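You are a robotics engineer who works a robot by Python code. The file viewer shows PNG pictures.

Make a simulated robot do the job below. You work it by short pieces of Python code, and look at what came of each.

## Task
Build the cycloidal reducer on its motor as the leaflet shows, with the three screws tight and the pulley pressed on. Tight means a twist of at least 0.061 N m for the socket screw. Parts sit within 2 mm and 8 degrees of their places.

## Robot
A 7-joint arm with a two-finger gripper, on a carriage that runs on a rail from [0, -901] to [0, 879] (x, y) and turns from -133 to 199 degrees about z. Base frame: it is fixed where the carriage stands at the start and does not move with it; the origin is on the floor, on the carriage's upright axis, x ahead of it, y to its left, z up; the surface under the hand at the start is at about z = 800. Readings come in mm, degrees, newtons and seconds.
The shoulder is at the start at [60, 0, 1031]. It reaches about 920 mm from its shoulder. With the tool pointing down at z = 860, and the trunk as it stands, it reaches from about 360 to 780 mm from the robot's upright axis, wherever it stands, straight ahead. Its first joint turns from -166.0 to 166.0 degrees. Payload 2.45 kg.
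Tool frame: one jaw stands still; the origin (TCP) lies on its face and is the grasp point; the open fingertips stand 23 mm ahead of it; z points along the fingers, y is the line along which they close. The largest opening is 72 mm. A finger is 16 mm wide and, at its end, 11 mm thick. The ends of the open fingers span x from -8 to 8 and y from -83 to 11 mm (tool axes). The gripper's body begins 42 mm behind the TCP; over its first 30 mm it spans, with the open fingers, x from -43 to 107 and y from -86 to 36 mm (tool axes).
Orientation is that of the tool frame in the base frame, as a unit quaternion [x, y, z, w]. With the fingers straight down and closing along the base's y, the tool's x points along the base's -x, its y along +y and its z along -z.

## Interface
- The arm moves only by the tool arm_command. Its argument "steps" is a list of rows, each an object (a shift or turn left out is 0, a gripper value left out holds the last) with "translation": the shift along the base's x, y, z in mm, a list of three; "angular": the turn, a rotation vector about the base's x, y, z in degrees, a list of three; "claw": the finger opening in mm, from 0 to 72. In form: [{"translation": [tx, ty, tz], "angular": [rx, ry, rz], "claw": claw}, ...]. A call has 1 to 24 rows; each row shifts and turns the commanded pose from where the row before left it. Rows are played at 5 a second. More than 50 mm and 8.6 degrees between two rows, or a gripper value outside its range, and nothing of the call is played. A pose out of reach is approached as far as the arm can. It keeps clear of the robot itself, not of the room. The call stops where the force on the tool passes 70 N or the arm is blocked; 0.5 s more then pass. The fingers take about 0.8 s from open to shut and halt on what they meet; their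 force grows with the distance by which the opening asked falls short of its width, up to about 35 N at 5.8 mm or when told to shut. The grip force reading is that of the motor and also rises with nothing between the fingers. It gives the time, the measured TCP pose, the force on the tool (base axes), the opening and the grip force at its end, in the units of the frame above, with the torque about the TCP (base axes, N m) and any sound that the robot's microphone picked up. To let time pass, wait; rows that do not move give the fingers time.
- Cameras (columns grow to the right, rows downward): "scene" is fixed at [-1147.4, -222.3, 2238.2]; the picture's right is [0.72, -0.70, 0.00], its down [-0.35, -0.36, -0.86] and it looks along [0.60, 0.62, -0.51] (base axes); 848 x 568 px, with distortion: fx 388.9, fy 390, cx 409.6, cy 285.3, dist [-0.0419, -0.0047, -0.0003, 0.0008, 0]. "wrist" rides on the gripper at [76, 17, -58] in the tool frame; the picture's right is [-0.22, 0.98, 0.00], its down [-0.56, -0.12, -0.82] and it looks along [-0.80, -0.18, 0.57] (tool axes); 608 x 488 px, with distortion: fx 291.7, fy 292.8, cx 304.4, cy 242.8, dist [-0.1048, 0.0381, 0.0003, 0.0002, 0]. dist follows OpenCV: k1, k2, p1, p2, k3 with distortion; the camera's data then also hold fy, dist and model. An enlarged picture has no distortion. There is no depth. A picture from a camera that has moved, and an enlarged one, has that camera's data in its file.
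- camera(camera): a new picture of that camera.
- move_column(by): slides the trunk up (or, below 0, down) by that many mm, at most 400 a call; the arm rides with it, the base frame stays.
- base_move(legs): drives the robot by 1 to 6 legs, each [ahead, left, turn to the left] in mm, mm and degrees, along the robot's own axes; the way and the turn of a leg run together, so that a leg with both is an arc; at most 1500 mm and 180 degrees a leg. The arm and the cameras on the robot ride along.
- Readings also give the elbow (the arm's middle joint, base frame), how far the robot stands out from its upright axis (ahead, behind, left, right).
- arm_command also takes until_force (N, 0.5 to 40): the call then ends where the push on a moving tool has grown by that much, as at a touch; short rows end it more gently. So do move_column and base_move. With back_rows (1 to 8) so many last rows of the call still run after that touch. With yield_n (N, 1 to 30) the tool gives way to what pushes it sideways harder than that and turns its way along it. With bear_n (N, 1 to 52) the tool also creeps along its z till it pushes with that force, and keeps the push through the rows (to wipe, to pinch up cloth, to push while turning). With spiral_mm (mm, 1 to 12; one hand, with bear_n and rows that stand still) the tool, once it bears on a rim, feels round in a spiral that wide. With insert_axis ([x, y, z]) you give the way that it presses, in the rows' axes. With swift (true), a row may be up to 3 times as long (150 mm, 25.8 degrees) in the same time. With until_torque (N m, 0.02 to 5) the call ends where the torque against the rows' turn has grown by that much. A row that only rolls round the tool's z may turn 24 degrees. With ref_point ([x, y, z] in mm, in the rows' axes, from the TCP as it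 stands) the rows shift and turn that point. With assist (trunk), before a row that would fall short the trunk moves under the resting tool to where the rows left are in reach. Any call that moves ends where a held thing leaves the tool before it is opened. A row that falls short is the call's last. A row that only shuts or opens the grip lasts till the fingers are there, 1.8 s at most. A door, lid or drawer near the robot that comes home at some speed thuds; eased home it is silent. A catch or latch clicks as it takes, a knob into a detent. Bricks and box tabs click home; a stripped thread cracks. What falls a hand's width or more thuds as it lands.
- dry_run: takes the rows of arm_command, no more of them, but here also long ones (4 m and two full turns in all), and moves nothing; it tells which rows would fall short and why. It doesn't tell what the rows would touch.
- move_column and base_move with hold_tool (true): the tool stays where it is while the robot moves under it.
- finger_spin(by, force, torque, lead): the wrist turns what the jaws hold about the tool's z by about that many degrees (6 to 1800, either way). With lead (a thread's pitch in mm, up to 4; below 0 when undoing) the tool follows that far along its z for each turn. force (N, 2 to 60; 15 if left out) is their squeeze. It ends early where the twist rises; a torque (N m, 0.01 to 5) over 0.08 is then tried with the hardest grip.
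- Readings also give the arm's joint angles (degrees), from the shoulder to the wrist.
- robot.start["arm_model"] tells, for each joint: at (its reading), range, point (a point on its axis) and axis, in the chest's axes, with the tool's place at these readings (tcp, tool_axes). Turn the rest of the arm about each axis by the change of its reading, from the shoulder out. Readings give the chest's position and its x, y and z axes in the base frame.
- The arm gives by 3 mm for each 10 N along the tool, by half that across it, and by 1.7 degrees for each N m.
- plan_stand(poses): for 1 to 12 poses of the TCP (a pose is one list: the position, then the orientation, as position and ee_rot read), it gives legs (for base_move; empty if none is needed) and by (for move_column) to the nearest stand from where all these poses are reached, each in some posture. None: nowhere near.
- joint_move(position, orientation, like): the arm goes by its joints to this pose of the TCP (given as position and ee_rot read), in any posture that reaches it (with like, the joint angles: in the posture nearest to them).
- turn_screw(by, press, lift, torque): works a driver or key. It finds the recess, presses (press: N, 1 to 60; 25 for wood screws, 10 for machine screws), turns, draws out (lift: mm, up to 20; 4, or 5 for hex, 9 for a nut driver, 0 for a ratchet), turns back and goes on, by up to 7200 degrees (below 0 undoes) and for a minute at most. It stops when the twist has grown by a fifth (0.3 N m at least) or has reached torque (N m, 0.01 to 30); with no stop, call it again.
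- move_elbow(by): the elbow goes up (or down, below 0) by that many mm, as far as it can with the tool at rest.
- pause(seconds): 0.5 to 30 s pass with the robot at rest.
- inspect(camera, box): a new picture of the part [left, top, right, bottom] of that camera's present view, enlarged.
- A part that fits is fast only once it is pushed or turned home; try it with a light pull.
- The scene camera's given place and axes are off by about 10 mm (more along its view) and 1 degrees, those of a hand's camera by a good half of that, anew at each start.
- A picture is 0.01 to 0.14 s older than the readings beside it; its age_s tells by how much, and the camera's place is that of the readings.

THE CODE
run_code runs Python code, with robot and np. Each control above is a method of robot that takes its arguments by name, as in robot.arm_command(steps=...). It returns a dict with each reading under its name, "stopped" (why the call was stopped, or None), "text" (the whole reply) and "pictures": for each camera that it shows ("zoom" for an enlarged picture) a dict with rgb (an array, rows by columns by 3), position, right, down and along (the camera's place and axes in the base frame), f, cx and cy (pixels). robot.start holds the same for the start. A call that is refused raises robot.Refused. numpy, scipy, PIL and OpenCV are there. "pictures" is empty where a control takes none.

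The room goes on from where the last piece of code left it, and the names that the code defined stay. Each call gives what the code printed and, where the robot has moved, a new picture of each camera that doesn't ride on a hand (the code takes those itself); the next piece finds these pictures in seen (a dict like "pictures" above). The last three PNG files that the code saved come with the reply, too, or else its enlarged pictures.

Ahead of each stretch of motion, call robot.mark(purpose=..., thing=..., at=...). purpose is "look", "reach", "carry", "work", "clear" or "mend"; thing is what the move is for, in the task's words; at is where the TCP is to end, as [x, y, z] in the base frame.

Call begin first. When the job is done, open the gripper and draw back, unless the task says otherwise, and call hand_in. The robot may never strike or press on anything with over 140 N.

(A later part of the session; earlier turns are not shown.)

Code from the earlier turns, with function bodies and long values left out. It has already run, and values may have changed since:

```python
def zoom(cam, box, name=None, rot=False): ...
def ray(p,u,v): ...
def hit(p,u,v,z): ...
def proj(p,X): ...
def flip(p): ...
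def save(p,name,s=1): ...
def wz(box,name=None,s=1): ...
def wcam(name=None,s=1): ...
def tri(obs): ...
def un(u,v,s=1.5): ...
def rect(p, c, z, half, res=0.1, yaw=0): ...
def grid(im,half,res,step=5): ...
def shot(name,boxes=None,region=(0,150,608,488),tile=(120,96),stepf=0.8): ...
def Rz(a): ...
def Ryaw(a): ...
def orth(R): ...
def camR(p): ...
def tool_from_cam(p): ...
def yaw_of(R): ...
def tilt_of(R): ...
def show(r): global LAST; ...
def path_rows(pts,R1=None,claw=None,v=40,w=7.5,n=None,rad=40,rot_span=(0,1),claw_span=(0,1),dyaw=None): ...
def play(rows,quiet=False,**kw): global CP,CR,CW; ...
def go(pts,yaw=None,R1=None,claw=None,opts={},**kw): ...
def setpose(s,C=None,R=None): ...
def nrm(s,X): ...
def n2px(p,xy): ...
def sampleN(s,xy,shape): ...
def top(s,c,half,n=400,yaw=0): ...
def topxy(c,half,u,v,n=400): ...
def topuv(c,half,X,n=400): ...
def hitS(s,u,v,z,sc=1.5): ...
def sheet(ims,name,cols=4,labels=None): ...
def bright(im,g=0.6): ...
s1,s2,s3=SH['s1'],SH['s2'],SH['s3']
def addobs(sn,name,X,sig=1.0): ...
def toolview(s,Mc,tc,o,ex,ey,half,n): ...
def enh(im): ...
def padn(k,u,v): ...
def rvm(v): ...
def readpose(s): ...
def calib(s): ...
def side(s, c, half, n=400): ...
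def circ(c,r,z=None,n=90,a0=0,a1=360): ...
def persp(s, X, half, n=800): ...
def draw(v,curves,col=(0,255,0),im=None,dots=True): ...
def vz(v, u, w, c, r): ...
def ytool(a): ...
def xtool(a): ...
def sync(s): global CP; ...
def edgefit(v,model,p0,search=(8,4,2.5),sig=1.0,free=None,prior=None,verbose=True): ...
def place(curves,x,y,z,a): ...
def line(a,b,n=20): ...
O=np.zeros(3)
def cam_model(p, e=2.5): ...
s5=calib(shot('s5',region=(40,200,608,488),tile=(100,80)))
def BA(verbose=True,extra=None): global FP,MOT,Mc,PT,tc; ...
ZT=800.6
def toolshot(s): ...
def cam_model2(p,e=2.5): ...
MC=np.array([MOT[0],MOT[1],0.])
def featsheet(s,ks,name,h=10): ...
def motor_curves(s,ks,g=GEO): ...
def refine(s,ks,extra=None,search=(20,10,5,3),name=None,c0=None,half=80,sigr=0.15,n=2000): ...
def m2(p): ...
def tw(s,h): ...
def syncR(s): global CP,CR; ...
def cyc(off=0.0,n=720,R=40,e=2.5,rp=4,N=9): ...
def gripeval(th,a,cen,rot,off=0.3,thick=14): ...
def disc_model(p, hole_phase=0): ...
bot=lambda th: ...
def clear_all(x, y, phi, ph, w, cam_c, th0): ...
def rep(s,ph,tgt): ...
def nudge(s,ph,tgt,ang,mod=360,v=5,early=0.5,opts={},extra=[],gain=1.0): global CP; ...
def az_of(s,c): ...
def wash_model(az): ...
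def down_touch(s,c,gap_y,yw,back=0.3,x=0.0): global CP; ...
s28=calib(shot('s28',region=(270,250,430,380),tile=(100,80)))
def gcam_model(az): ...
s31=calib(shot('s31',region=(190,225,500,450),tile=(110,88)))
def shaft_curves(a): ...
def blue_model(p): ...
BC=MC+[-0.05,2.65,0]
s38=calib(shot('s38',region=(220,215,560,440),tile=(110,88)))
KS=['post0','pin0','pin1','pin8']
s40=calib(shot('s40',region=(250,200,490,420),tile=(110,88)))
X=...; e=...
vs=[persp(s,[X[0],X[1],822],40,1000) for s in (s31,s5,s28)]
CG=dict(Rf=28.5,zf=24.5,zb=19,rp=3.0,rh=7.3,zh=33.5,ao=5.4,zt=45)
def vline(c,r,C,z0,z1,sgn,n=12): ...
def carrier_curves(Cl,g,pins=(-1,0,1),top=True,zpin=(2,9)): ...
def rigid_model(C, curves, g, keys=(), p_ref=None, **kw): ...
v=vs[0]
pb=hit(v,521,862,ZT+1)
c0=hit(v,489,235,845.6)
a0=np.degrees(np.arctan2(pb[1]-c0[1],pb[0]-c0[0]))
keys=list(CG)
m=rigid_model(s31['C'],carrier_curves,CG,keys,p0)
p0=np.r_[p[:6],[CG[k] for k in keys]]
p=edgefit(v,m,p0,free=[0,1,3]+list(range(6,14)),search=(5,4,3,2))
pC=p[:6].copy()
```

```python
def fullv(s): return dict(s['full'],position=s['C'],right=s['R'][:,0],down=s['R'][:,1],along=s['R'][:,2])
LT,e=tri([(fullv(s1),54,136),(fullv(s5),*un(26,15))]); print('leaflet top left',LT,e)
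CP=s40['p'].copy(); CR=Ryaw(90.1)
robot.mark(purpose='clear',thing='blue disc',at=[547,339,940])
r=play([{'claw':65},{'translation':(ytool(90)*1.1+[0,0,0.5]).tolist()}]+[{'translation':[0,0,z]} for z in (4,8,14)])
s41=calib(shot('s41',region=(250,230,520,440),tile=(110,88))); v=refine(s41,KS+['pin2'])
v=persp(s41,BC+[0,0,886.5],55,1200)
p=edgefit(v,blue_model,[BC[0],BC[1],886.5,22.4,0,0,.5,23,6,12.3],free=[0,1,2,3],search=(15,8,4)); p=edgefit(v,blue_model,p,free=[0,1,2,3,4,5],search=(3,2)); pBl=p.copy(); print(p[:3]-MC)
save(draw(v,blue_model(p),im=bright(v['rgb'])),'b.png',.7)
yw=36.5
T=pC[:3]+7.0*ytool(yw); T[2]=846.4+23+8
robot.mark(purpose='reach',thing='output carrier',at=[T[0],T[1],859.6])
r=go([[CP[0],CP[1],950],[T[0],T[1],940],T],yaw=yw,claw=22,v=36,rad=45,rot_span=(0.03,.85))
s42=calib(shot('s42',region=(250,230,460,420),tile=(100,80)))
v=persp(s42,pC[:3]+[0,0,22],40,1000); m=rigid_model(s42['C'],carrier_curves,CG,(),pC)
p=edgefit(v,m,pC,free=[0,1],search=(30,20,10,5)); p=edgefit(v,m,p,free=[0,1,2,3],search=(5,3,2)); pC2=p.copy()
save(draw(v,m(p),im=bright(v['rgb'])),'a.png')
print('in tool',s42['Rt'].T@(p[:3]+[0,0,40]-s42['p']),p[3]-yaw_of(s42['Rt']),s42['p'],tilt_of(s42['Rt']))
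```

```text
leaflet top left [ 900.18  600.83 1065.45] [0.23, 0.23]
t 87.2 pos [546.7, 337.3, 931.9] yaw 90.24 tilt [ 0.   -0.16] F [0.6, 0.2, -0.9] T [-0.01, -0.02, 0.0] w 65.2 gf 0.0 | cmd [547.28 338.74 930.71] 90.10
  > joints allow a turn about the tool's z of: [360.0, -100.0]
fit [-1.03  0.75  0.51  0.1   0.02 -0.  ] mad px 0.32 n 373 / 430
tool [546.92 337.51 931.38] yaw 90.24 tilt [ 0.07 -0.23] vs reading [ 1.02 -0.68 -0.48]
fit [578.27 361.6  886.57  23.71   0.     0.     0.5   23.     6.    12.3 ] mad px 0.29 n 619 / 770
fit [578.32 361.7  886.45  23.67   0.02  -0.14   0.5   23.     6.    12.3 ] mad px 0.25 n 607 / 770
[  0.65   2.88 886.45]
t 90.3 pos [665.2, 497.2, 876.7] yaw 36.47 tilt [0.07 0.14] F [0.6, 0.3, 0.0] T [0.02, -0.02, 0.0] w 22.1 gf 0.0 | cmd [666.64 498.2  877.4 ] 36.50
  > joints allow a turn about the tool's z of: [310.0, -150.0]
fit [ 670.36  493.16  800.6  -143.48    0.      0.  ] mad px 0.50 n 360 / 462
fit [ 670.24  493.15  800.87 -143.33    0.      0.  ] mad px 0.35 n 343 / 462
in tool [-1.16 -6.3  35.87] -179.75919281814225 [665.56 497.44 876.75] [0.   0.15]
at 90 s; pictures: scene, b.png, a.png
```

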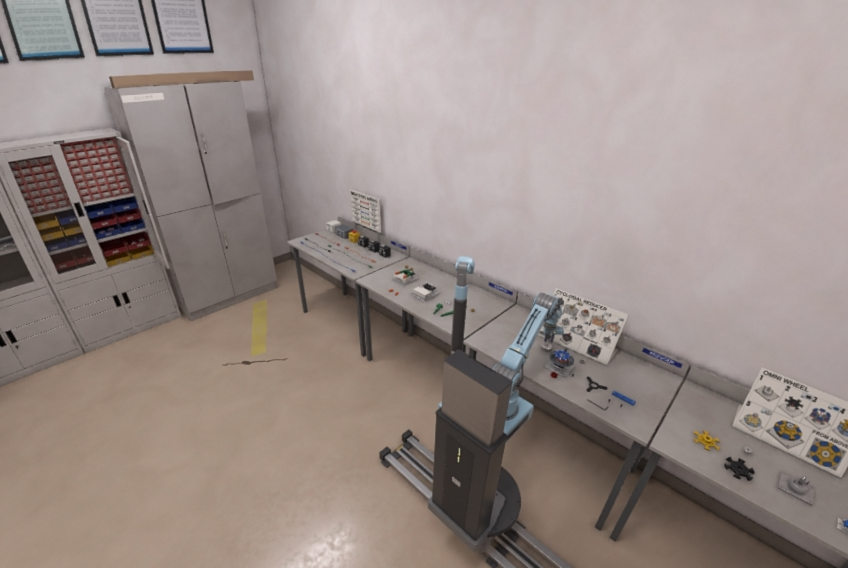

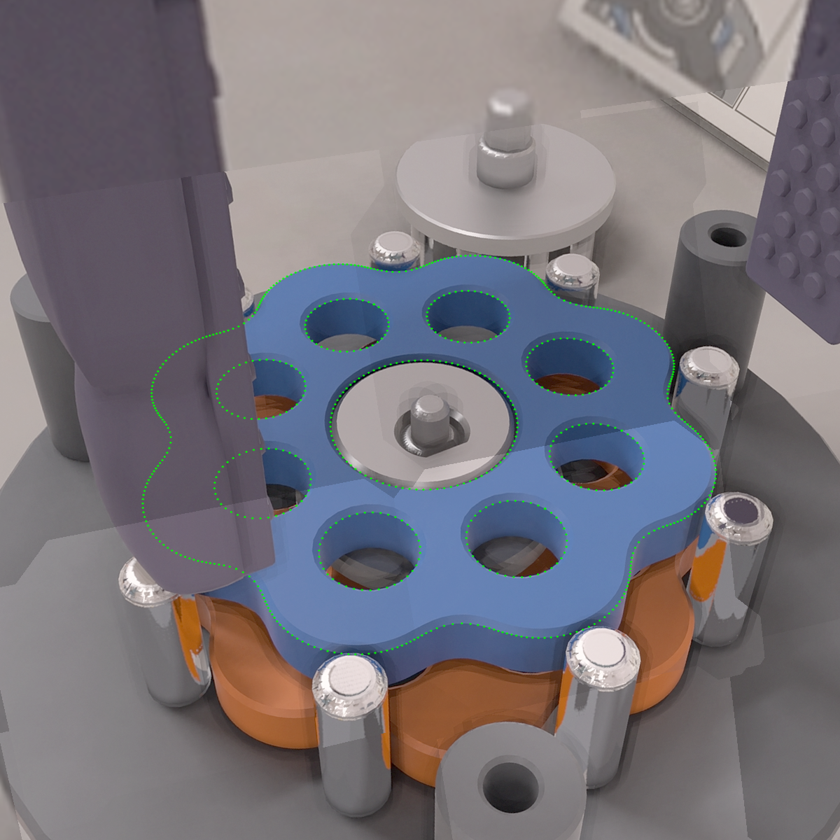

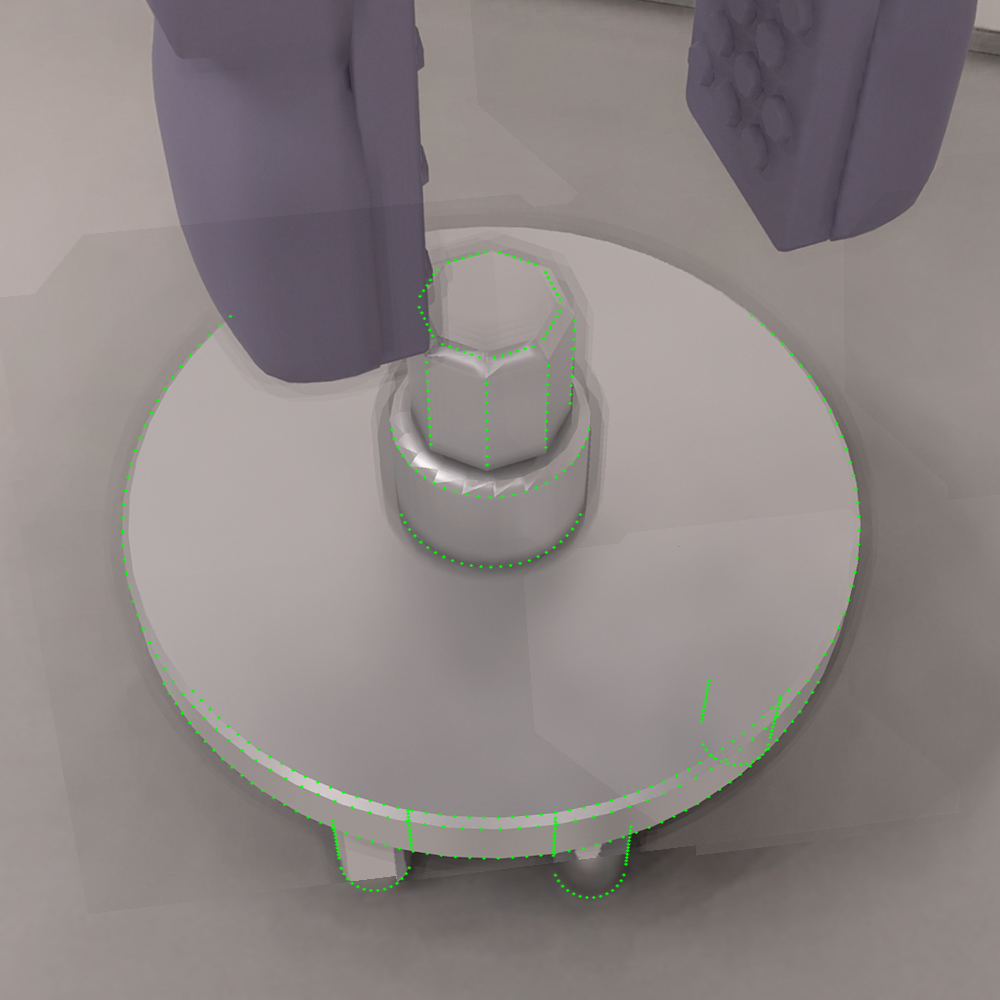

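```python
CP=s42['p'].copy()
T=CP+xtool(36.5)*(-0.9)+ytool(36.5)*(0.5)
rows=path_rows([T+[0,0,-5],T+[0,0,-16.7]],v=7,rad=3)
r=play(rows,until_force=4)
assert not r['stopped']
r=play([{'claw':0}])
s43=calib(shot('s43',region=(240,230,470,420),tile=(100,80)))
q=toolshot(s43); p0=np.array([0,-5,-59.1,0.2,0,0]); v=persp(q,p0[:3]+[0,0,22],40,1000); mC=rigid_model(q['C'],carrier_curves,CG,(),p0,pins=(0,1),zpin=(1.5,5))
p=edgefit(v,mC,p0,free=[0,1,2],search=(25,15,8,5)); ph43=edgefit(v,mC,p,search=(5,3,2))
save(draw(v,mC(ph43),im=bright(v['rgb'])),'a.png')
```

```text
t 91.6 pos [666.3, 497.8, 861.1] yaw 36.47 tilt [0.07 0.14] F [-1.2, 0.5, 0.7] T [0.04, 0.0, 0.0] w 22.1 gf 0.2 | cmd [665.99 498.38 860.05] 36.50
  > joints allow a turn about the tool's z of: [310.0, -160.0]
t 92.4 pos [666.3, 497.7, 861.0] yaw 36.47 tilt [0.07 0.14] F [0.1, -0.4, 0.3] T [0.0, -0.03, 0.03] w 10.0 gf 35.3 | cmd [665.99 498.38 860.05] 36.50
  > mean force: [0.31, -0.12, 0.0]
  > joints allow a turn about the tool's z of: [310.0, -160.0]
fit [  0.07  -5.05 -59.88   0.2    0.     0.  ] mad px 0.95 n 342 / 424
fit [  0.23  -5.47 -60.32   0.12  -0.68   0.1 ] mad px 0.27 n 321 / 424
at 92 s; pictures: scene, a.png
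```

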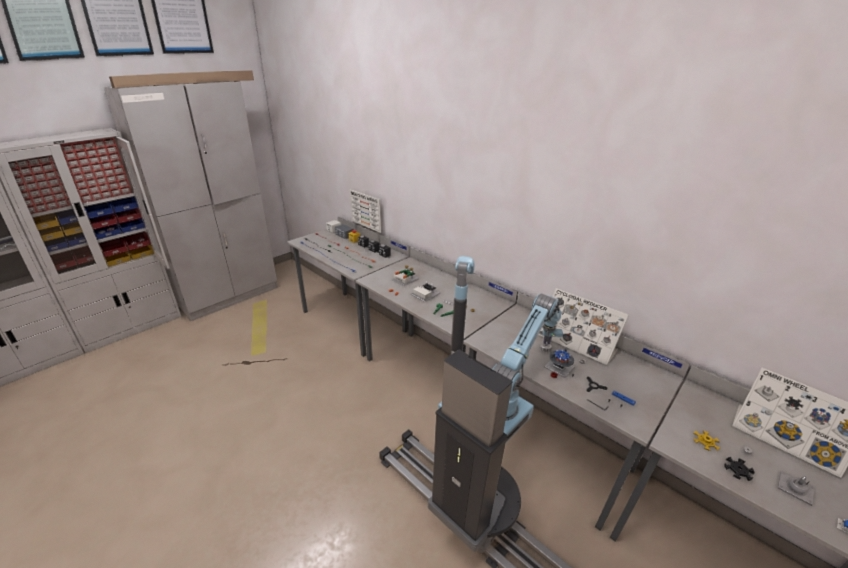

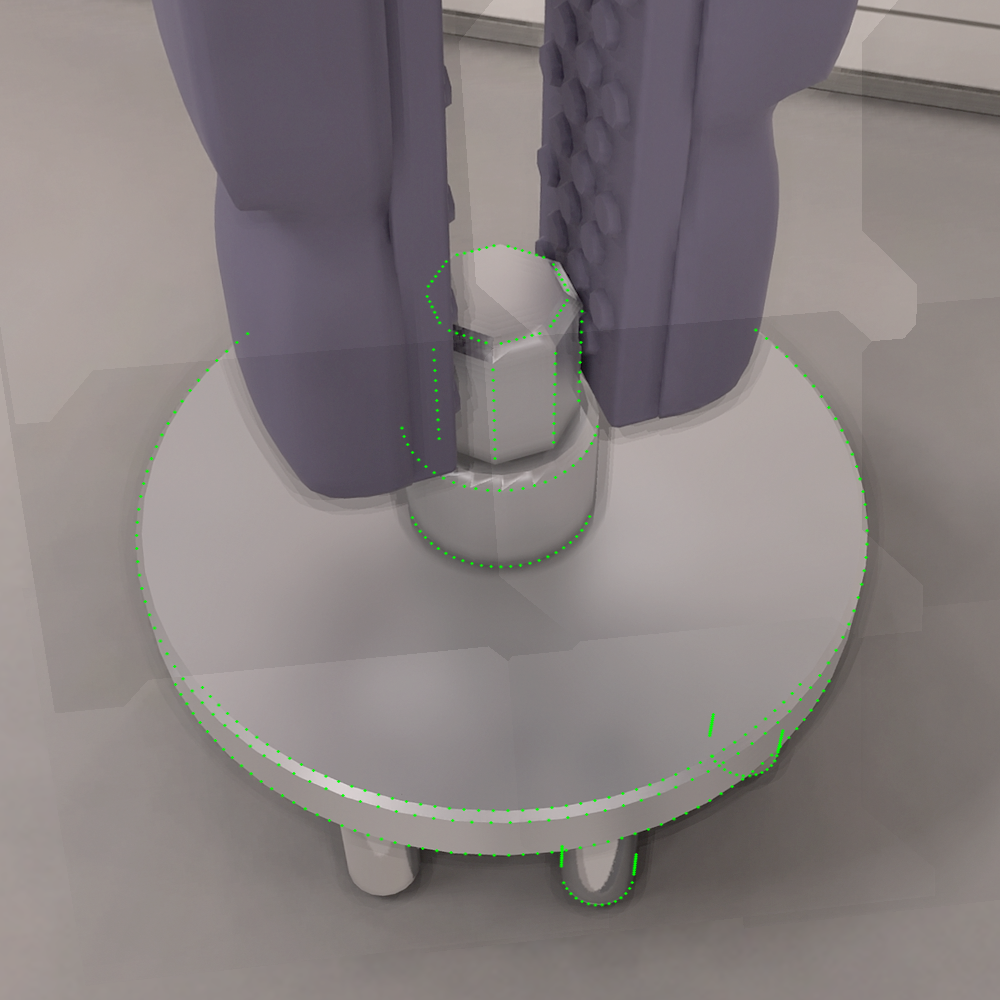

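```python
CC=MC+[0.02,0.2,0]; yw=46.4-ph43[3]
CP=s43['p'].copy()
T=CC+[0,0,893]-Rz(yw)@ph43[:3]; print(T)
robot.mark(purpose='carry',thing='output carrier',at=(T-[0,0,24.4]).tolist())
r=go([[CP[0],CP[1],975],[T[0],T[1],975],T],yaw=yw,rad=35,v=28,rot_span=(0.1,0.85))
s44=calib(shot('s44',region=(210,250,490,470),tile=(100,80))); save(s44['full'],'b.png',1.5)
q=toolshot(s44); v=persp(q,ph43[:3]+[0,0,22],40,1000); mC=rigid_model(q['C'],carrier_curves,CG,(),ph43,pins=(-1,0),zpin=(1.5,5))
ph44=edgefit(v,mC,ph43,search=(8,5,3,2)); save(draw(v,mC(ph44),im=bright(v['rgb'])),'c.png',.7)
KS=['post0','post2','pin6','pin7','pin8']
v=refine(s44,KS,name='a.png'); d,a=rep(s44,ph44,CC)
```

```text
[573.58 362.63 953.32]
t 95.4 pos [573.4, 362.3, 953.0] yaw 46.26 tilt [0.17 0.2 ] F [-0.3, -0.5, -0.4] T [-0.01, -0.04, -0.03] w 10.0 gf 34.5 | cmd [573.58 362.63 953.32] 46.28
  > joints allow a turn about the tool's z of: [350.0, -140.0]
fit [  0.16  -5.35 -60.16   0.19  -0.58   0.08] mad px 0.25 n 333 / 424
fit [-0.29 -0.11  0.22 -0.13 -0.17 -0.03] mad px 0.44 n 429 / 510
tool [573.08 362.37 952.79] yaw 46.22 tilt [-0.04  0.28] vs reading [ 0.48 -0.04 -0.2 ]
off [ -0.68   0.06 892.61] angle 46.41 part tilt [-0.32  0.19]
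at 95 s; pictures: scene, b.png, c.png, a.png
```

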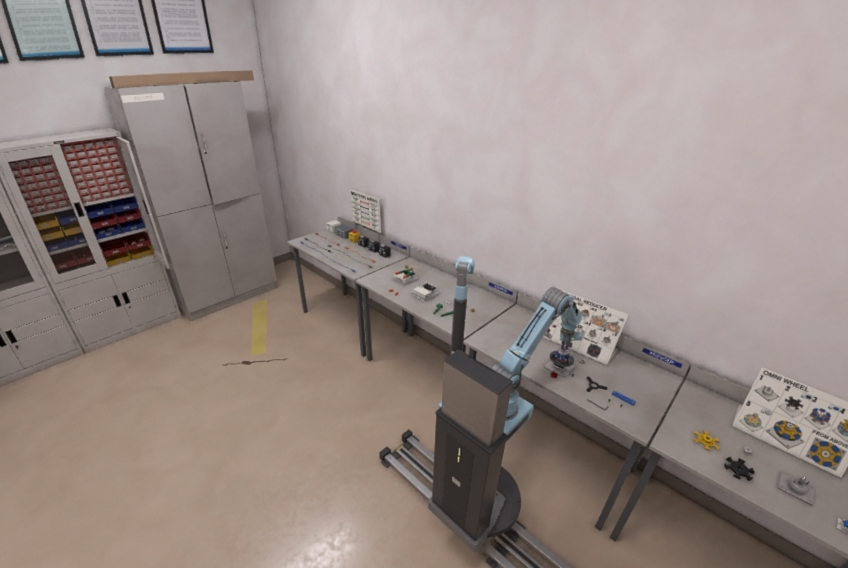

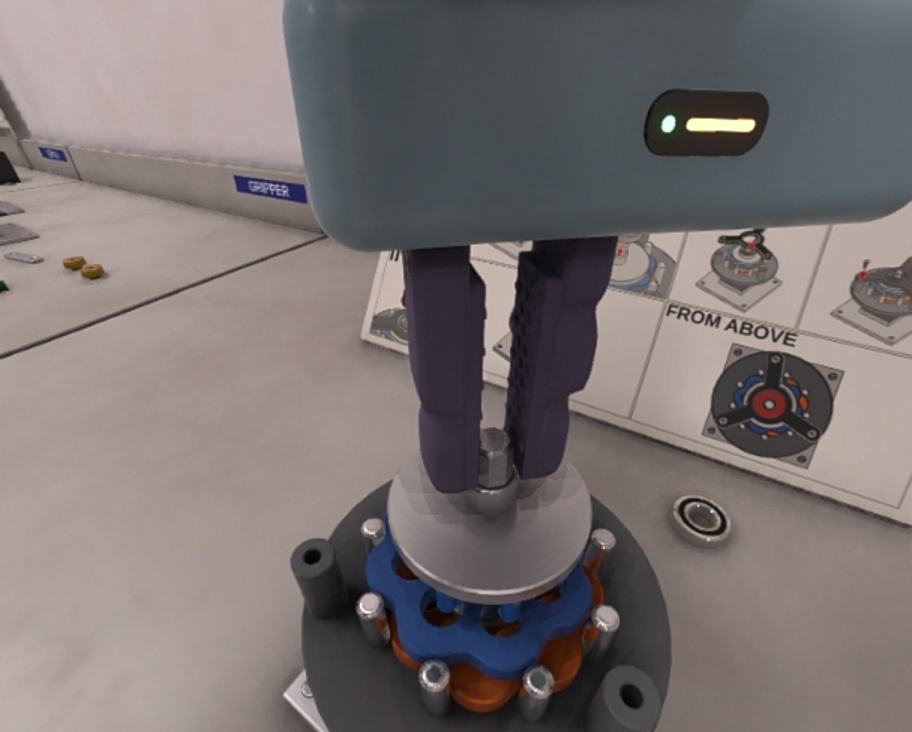

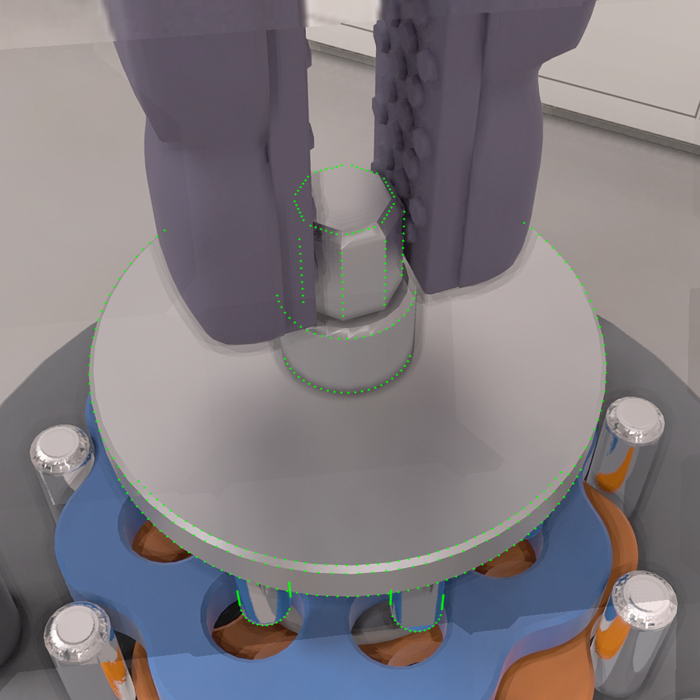

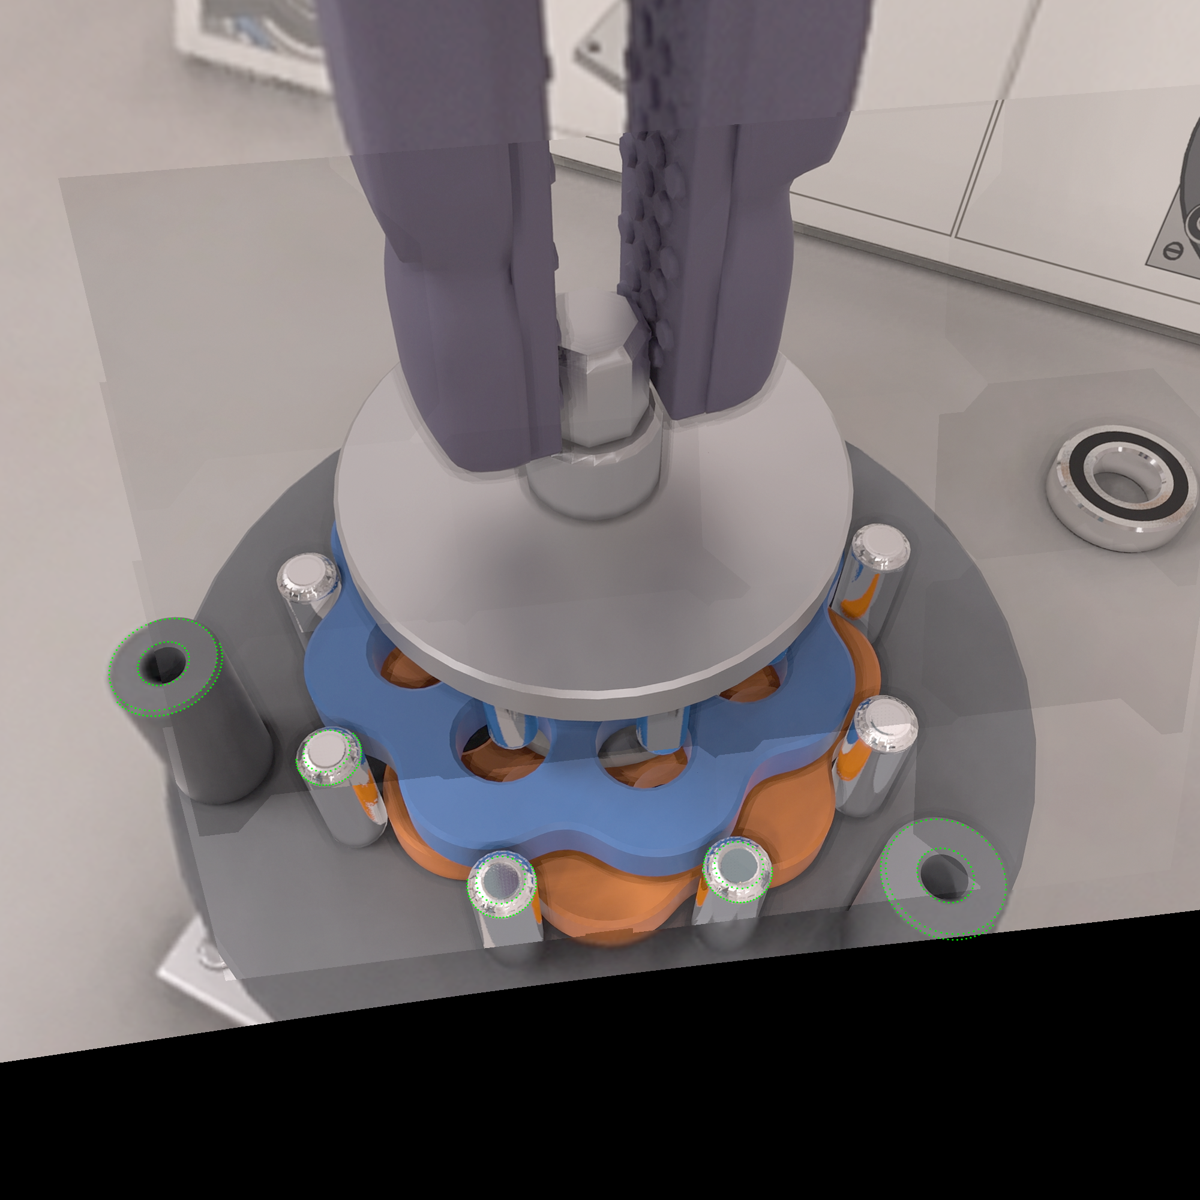

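```python
KS=['post0','post2','pin5','pin6','pin7','pin8','pin0']
r=nudge(s44,ph44,CC+[0,0.1,876.0],46.4,45,v=4,early=.25,gain=0.8,opts=dict(until_force=4))
s45=calib(shot('s45',region=(200,260,470,488),tile=(100,80))); v=refine(s45,KS,name='a.png')
q=toolshot(s45); v=persp(q,ph43[:3]+[0,0,22],40,1000); mC2=rigid_model(q['C'],carrier_curves,CG,(),ph43,pins=())
ph45=edgefit(v,mC2,ph44,free=[0,1,2],search=(5,3,2)); d,a=rep(s45,ph45,CC)
```

```text
off [-0.68 -0.04 16.61] angle 46.41 part tilt [-0.32  0.19]
t 97.1 pos [573.7, 362.1, 936.3] yaw 46.26 tilt [0.21 0.09] F [0.0, 0.0, -0.6] T [-0.01, -0.02, -0.01] w 10.0 gf 34.9 | cmd [573.62 362.4  936.17] 46.27
  > joints allow a turn about the tool's z of: [350.0, -140.0]
fit [-0.38  0.04  0.17 -0.08 -0.07 -0.02] mad px 0.31 n 565 / 650
tool [574.08 363.21 936.89] yaw 46.24 tilt [0.2  0.15] vs reading [ 0.44 -0.11 -0.16]
fit [  0.19  -5.36 -60.2    0.19  -0.58   0.08] mad px 0.26 n 287 / 348
off [  0.6    0.78 876.69] angle 46.44 part tilt [-0.56  0.31]
at 97 s; pictures: scene, a.png
```

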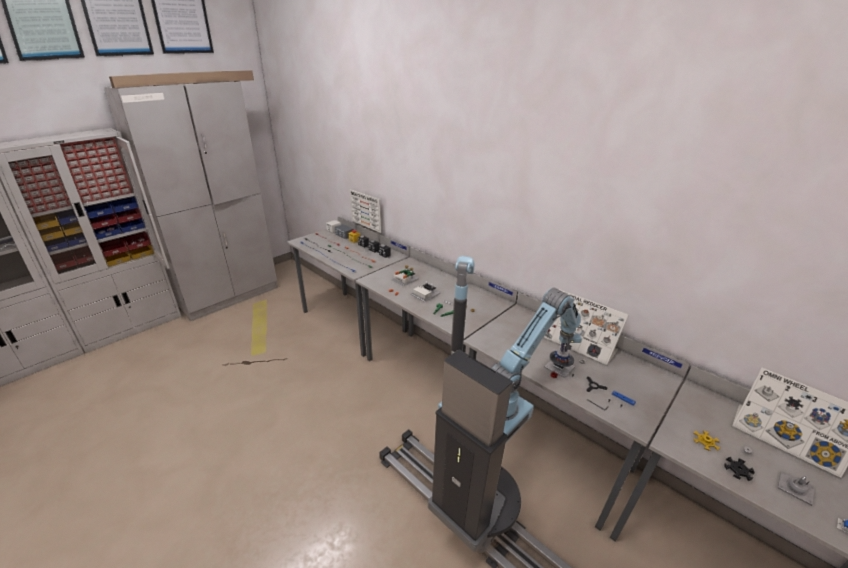

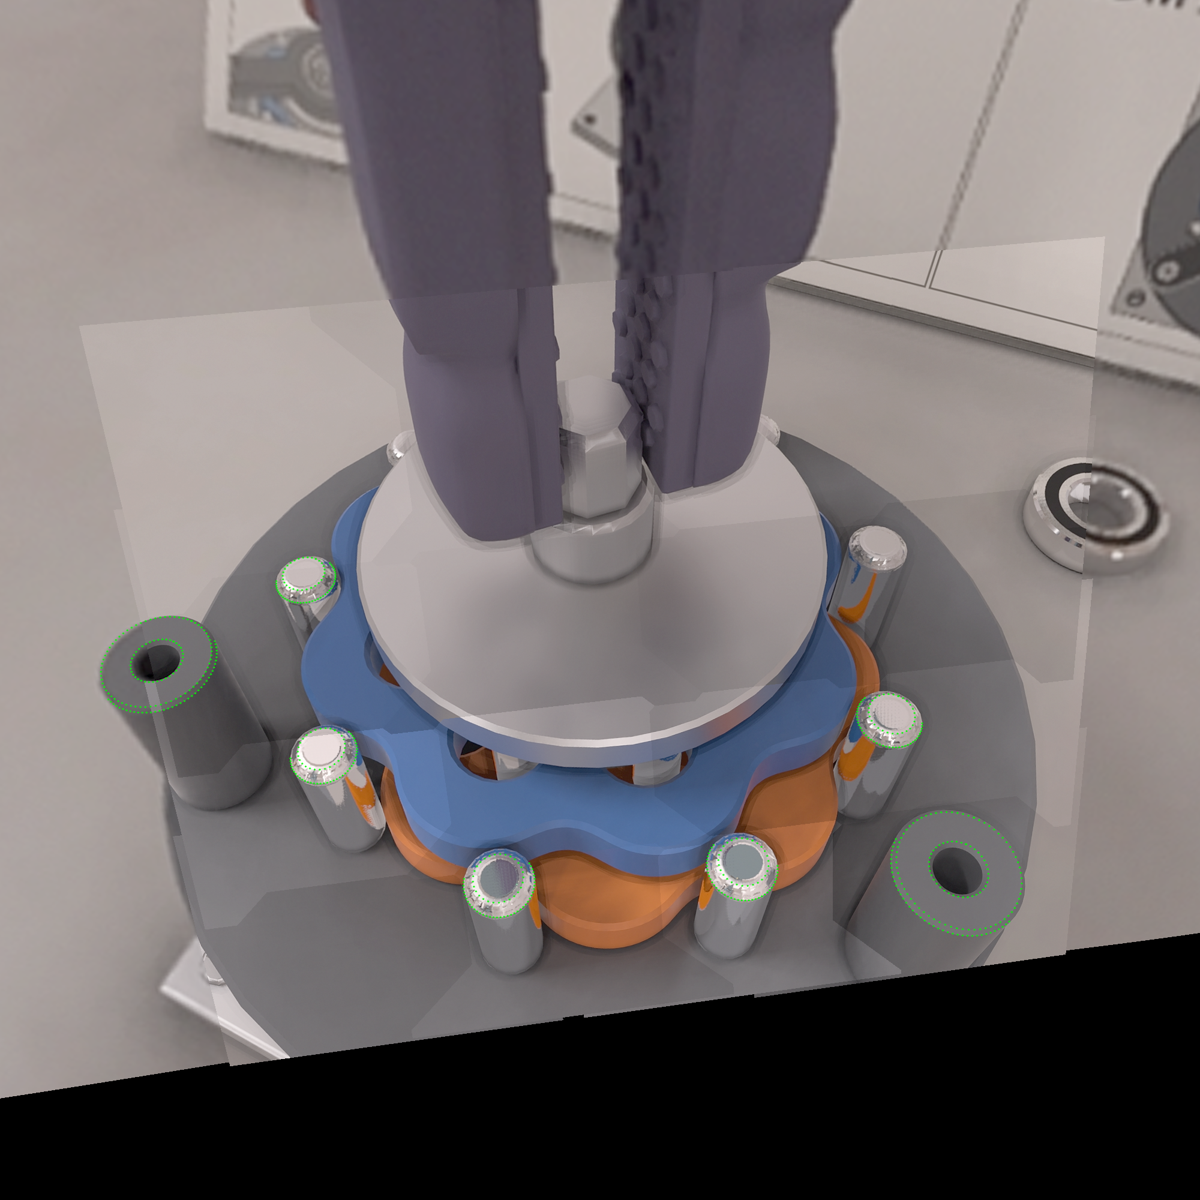

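```python
CP=s45['p'].copy()
rows=[{'translation':[-0.4,-0.75,-0.4]}]+[{'translation':[0,0,-1.0]}]*6+[{'translation':[0,0,-0.8]}]*7
r=play(rows,until_force=8)
s46=calib(shot('s46',region=(200,250,470,480),tile=(100,80))); v=refine(s46,KS,name='a.png')
q=toolshot(s46); v=persp(q,ph43[:3]+[0,0,22],40,1000)
ph46=edgefit(v,mC2,ph44,free=[0,1,2],search=(5,3,2)); d,a=rep(s46,ph46,MC)
```

```text
t 100.6 pos [574.6, 362.6, 928.2] yaw 46.26 tilt [0.32 0.13] F [0.0, -0.8, -0.1] T [0.0, -0.01, 0.0] w 10.0 gf 34.8 | cmd [574.6 362.6 928.2] 46.27
STOPPED: stopped in row 14: the force on the tool changed by as much as was asked; the commanded pose now lies on the row's line, as far along as the tool got
  > joints allow a turn about the tool's z of: [350.0, -140.0]
  > stopped in row 14: the force on the tool changed by as much as was asked; the commanded pose now lies on the row's line, as far along as the tool got
fit [-0.49 -0.03 -0.21 -0.07 -0.06 -0.  ] mad px 0.43 n 574 / 650
tool [574.43 362.35 929.  ] yaw 46.21 tilt [0.19 0.18] vs reading [ 0.54 -0.02  0.22]
fit [  0.05  -5.26 -60.08   0.19  -0.58   0.08] mad px 0.53 n 266 / 348
off [  0.79   0.11 868.92] angle 46.41 part tilt [-0.55  0.29]
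at 101 s; pictures: scene, a.png
```

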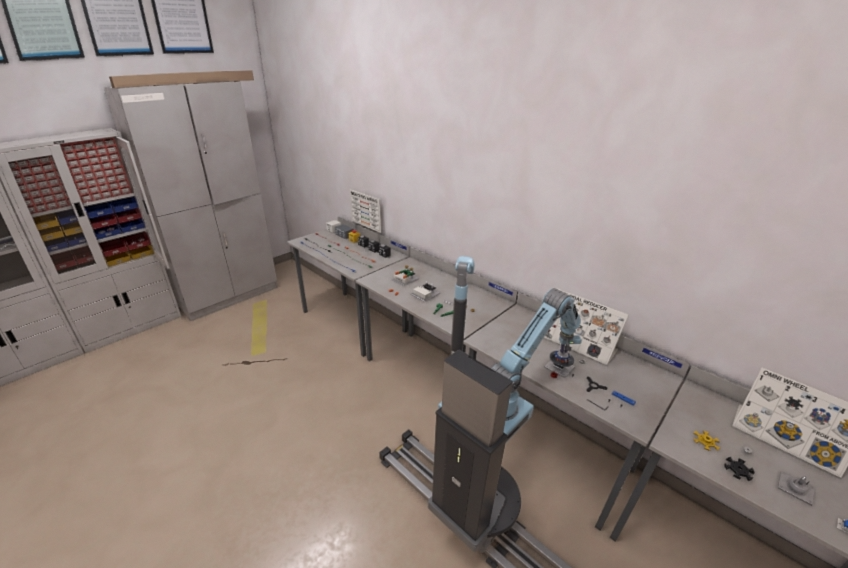

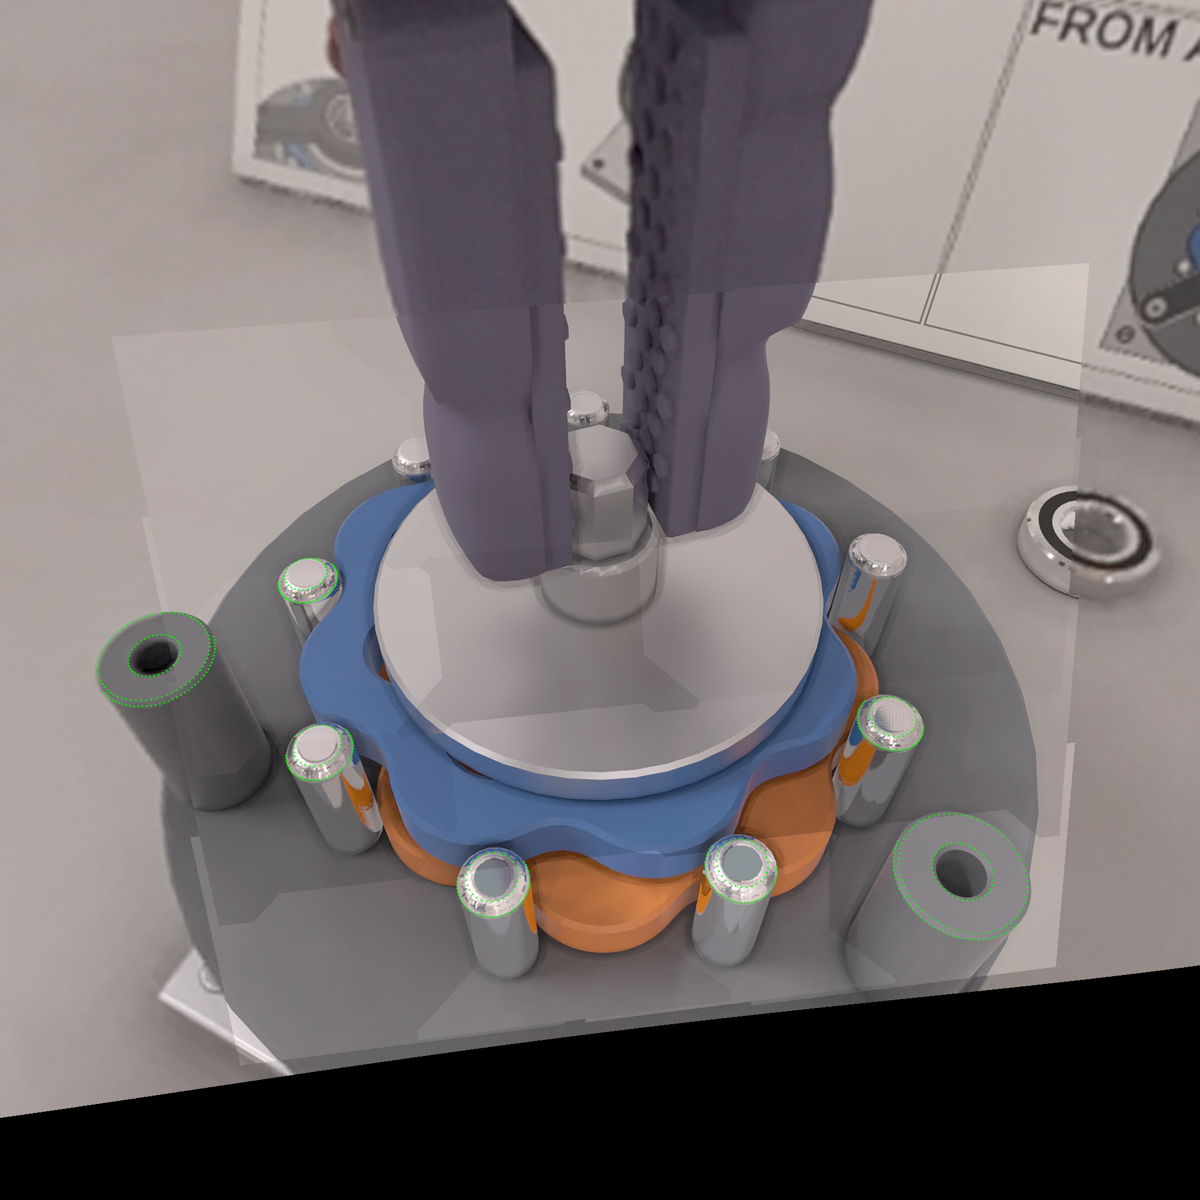

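```python
BG=dict(ro=16,ri=7.6,k1=10.3,k2=13.6,th=10)
def bearing_curves(Cl,g):
    az=np.degrees(np.arctan2(Cl[1],Cl[0]))
    return [circ(O,g['k1'],n=70),circ(O,g['k2'],n=90),circ([0,0,-.6],g['ro'],n=90),circ([0,0,-.6],g['ri'],n=50),circ([0,0,-g['th']+.6],g['ro'],n=50,a0=az-65,a1=az+65)]
b0=hitS(s44,702,515,810.5); print(b0)
v=persp(s44,b0,24,800); kb=list(BG); p0=np.r_[b0,0,0,0,[BG[k] for k in kb]]
m=rigid_model(s44['C'],bearing_curves,BG,kb,p0)
p=edgefit(v,m,p0,free=[0,1,6,7,8,9,10],search=(14,8,4,2)); print(dict(zip(kb,p[6:].round(2).tolist())))
save(draw(v,m(p),im=bright(v['rgb'])),'a.png'); pBe=p.copy()
SP=np.array([569.7,163.06,808.7])
save(grid(bright(top(s1,SP,70,1000),.5),70,.14,5),'b.png')
save(bright(persp(s2,SP,70,1000)['rgb'],.5),'c.png')
```

```text
[707.69 287.71 810.5 ]
fit [707.21 287.96 810.5    0.     0.     0.    15.84   7.68   9.99  13.28
   8.79] mad px 0.31 n 333 / 350
{'ro': 15.84, 'ri': 7.68, 'k1': 9.99, 'k2': 13.28, 'th': 8.79}
at 101 s; pictures: a.png, b.png, c.png
```

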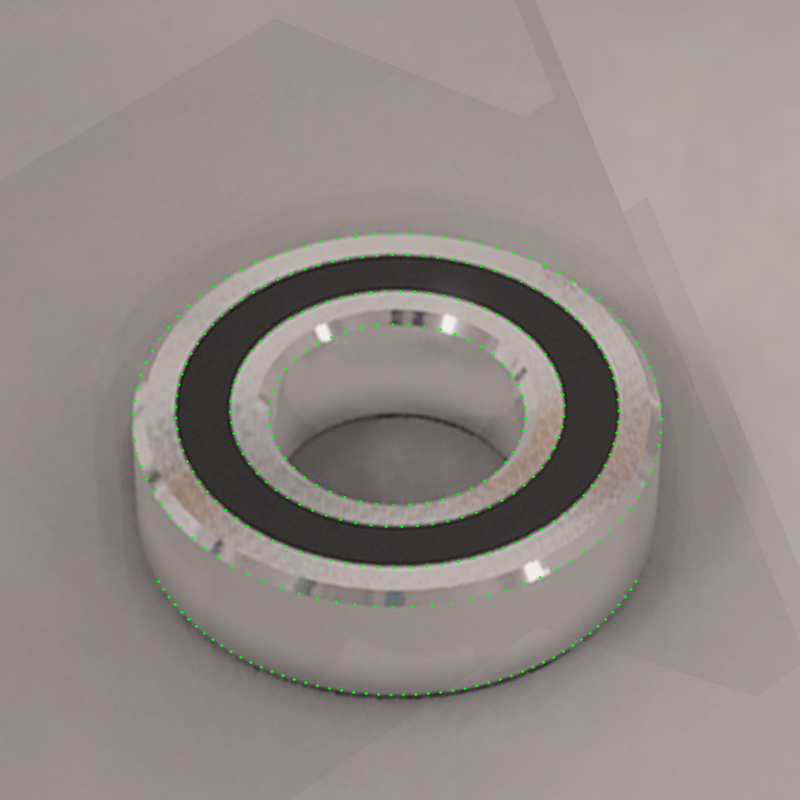

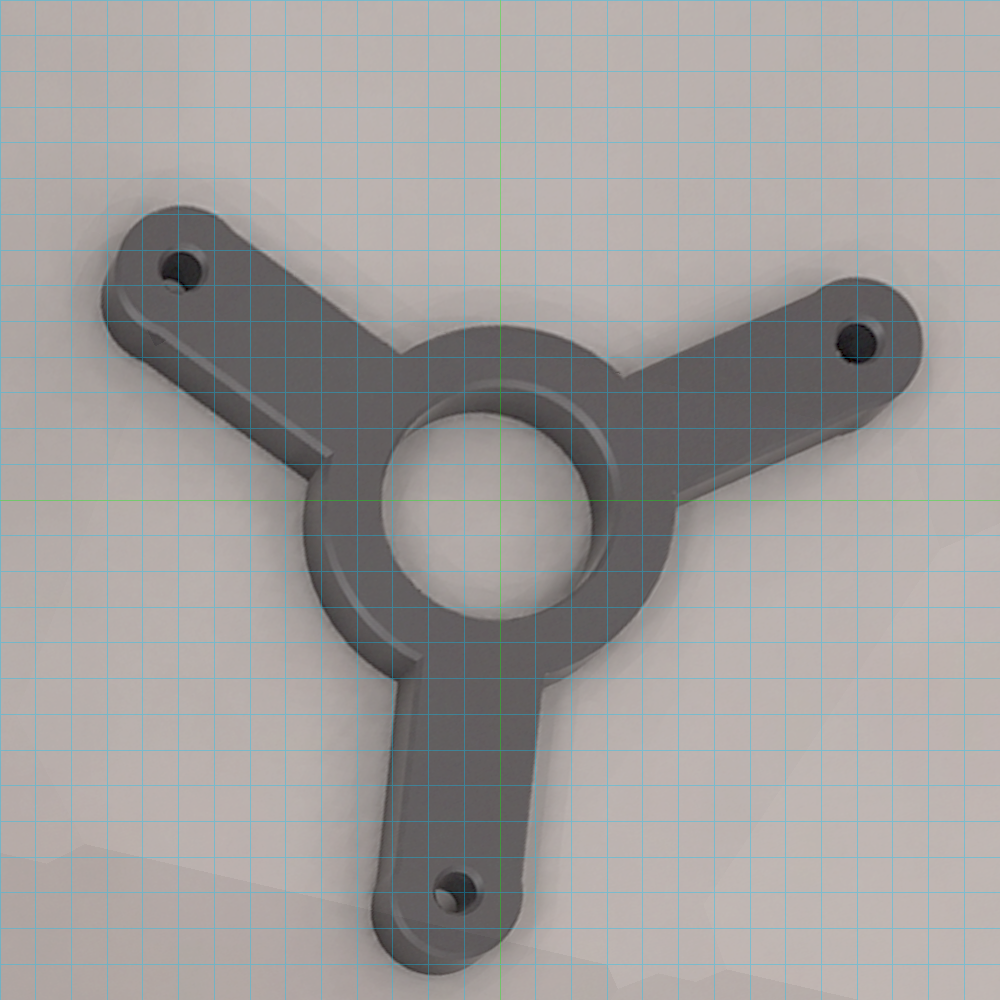

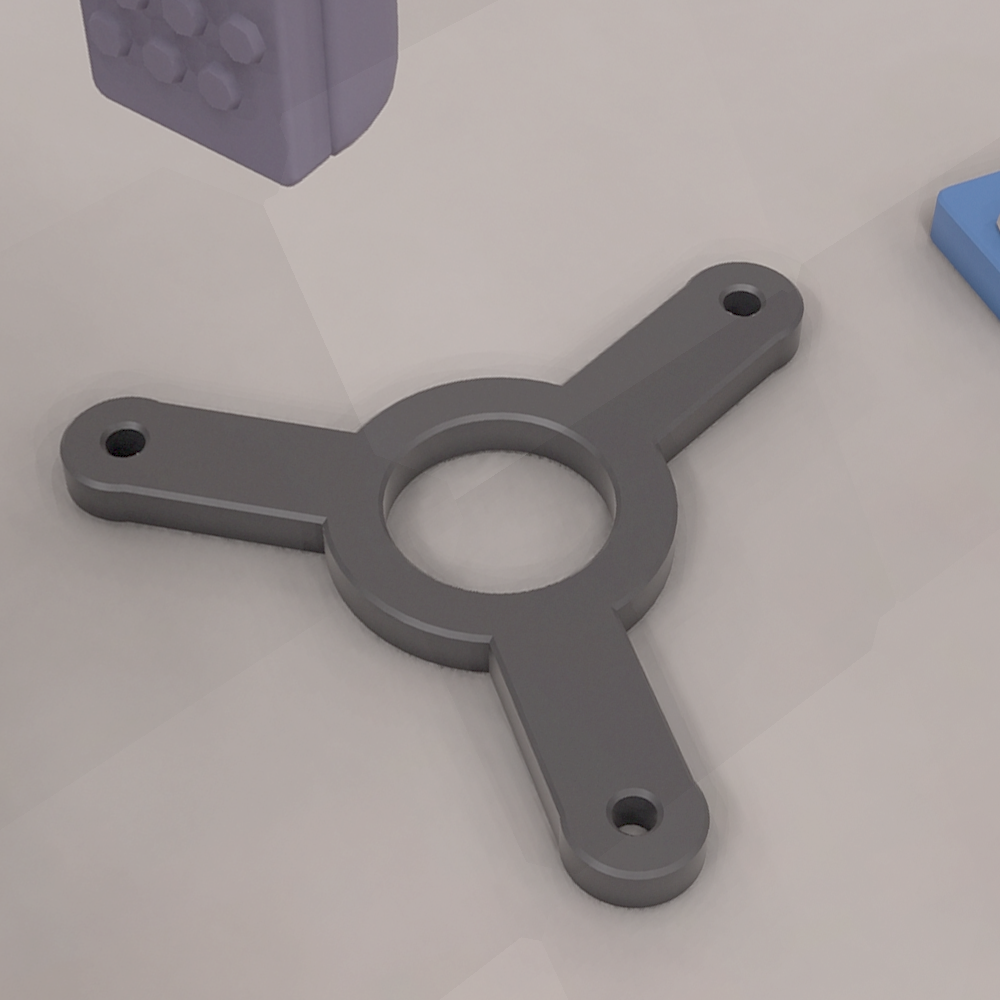

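```python
BG.update(ro=15.93,ri=7.72,k1=10.04,k2=13.35,th=8.85)
CP=s46['p'].copy(); CR=Ryaw(46.25)
robot.mark(purpose='clear',thing='output carrier',at=[573,363,955])
r=play([{'claw':20},{'translation':(ytool(46.3)*1.3+[0,0,0.8]).tolist()}]+[{'translation':[0,0,z]} for z in (5,11)])
BE=np.array([707.9,287.7,809.6]); yw=80
T=BE+17.5*ytool(yw); T[2]=ZT+23+20
robot.mark(purpose='reach',thing='bearing',at=[T[0],T[1],ZT+24])
r=go([[CP[0],CP[1],965],[T[0],T[1],955],T],yaw=yw,claw=42,v=34,rad=40,claw_span=(0.1,1),rot_span=(0.02,.55))
s47=calib(shot('s47',region=(270,250,440,385),tile=(100,80))); save(s47['full'],'b.png',1.2)
v=persp(s47,BE,24,800); p0=np.r_[BE,0,0,0]; m=rigid_model(s47['C'],bearing_curves,BG,(),p0)
p=edgefit(v,m,p0,free=[0,1],search=(35,20,10,5)); 
save(draw(v,m(p),im=bright(v['rgb'])),'a.png'); pBe=p.copy()
```

```text
t 102.1 pos [574.3, 363.7, 945.1] yaw 46.26 tilt [0.32 0.13] F [-0.7, 0.0, -0.9] T [0.0, 0.04, -0.01] w 20.0 gf 0.0 | cmd [573.49 363.25 945.8 ] 46.25
  > joints allow a turn about the tool's z of: [350.0, -140.0]
t 104.7 pos [690.3, 289.2, 843.3] yaw 79.77 tilt [-0.15  0.18] F [0.5, 0.1, -0.9] T [-0.01, -0.06, 0.01] w 42.2 gf 0.1 | cmd [690.66 290.74 843.6 ] 80.00
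  > joints allow a turn about the tool's z of: [360.0, -90.0]
fit [708.39 288.32 809.6    0.     0.     0.  ] mad px 1.24 n 349 / 350
at 105 s; pictures: scene, b.png, a.png
```

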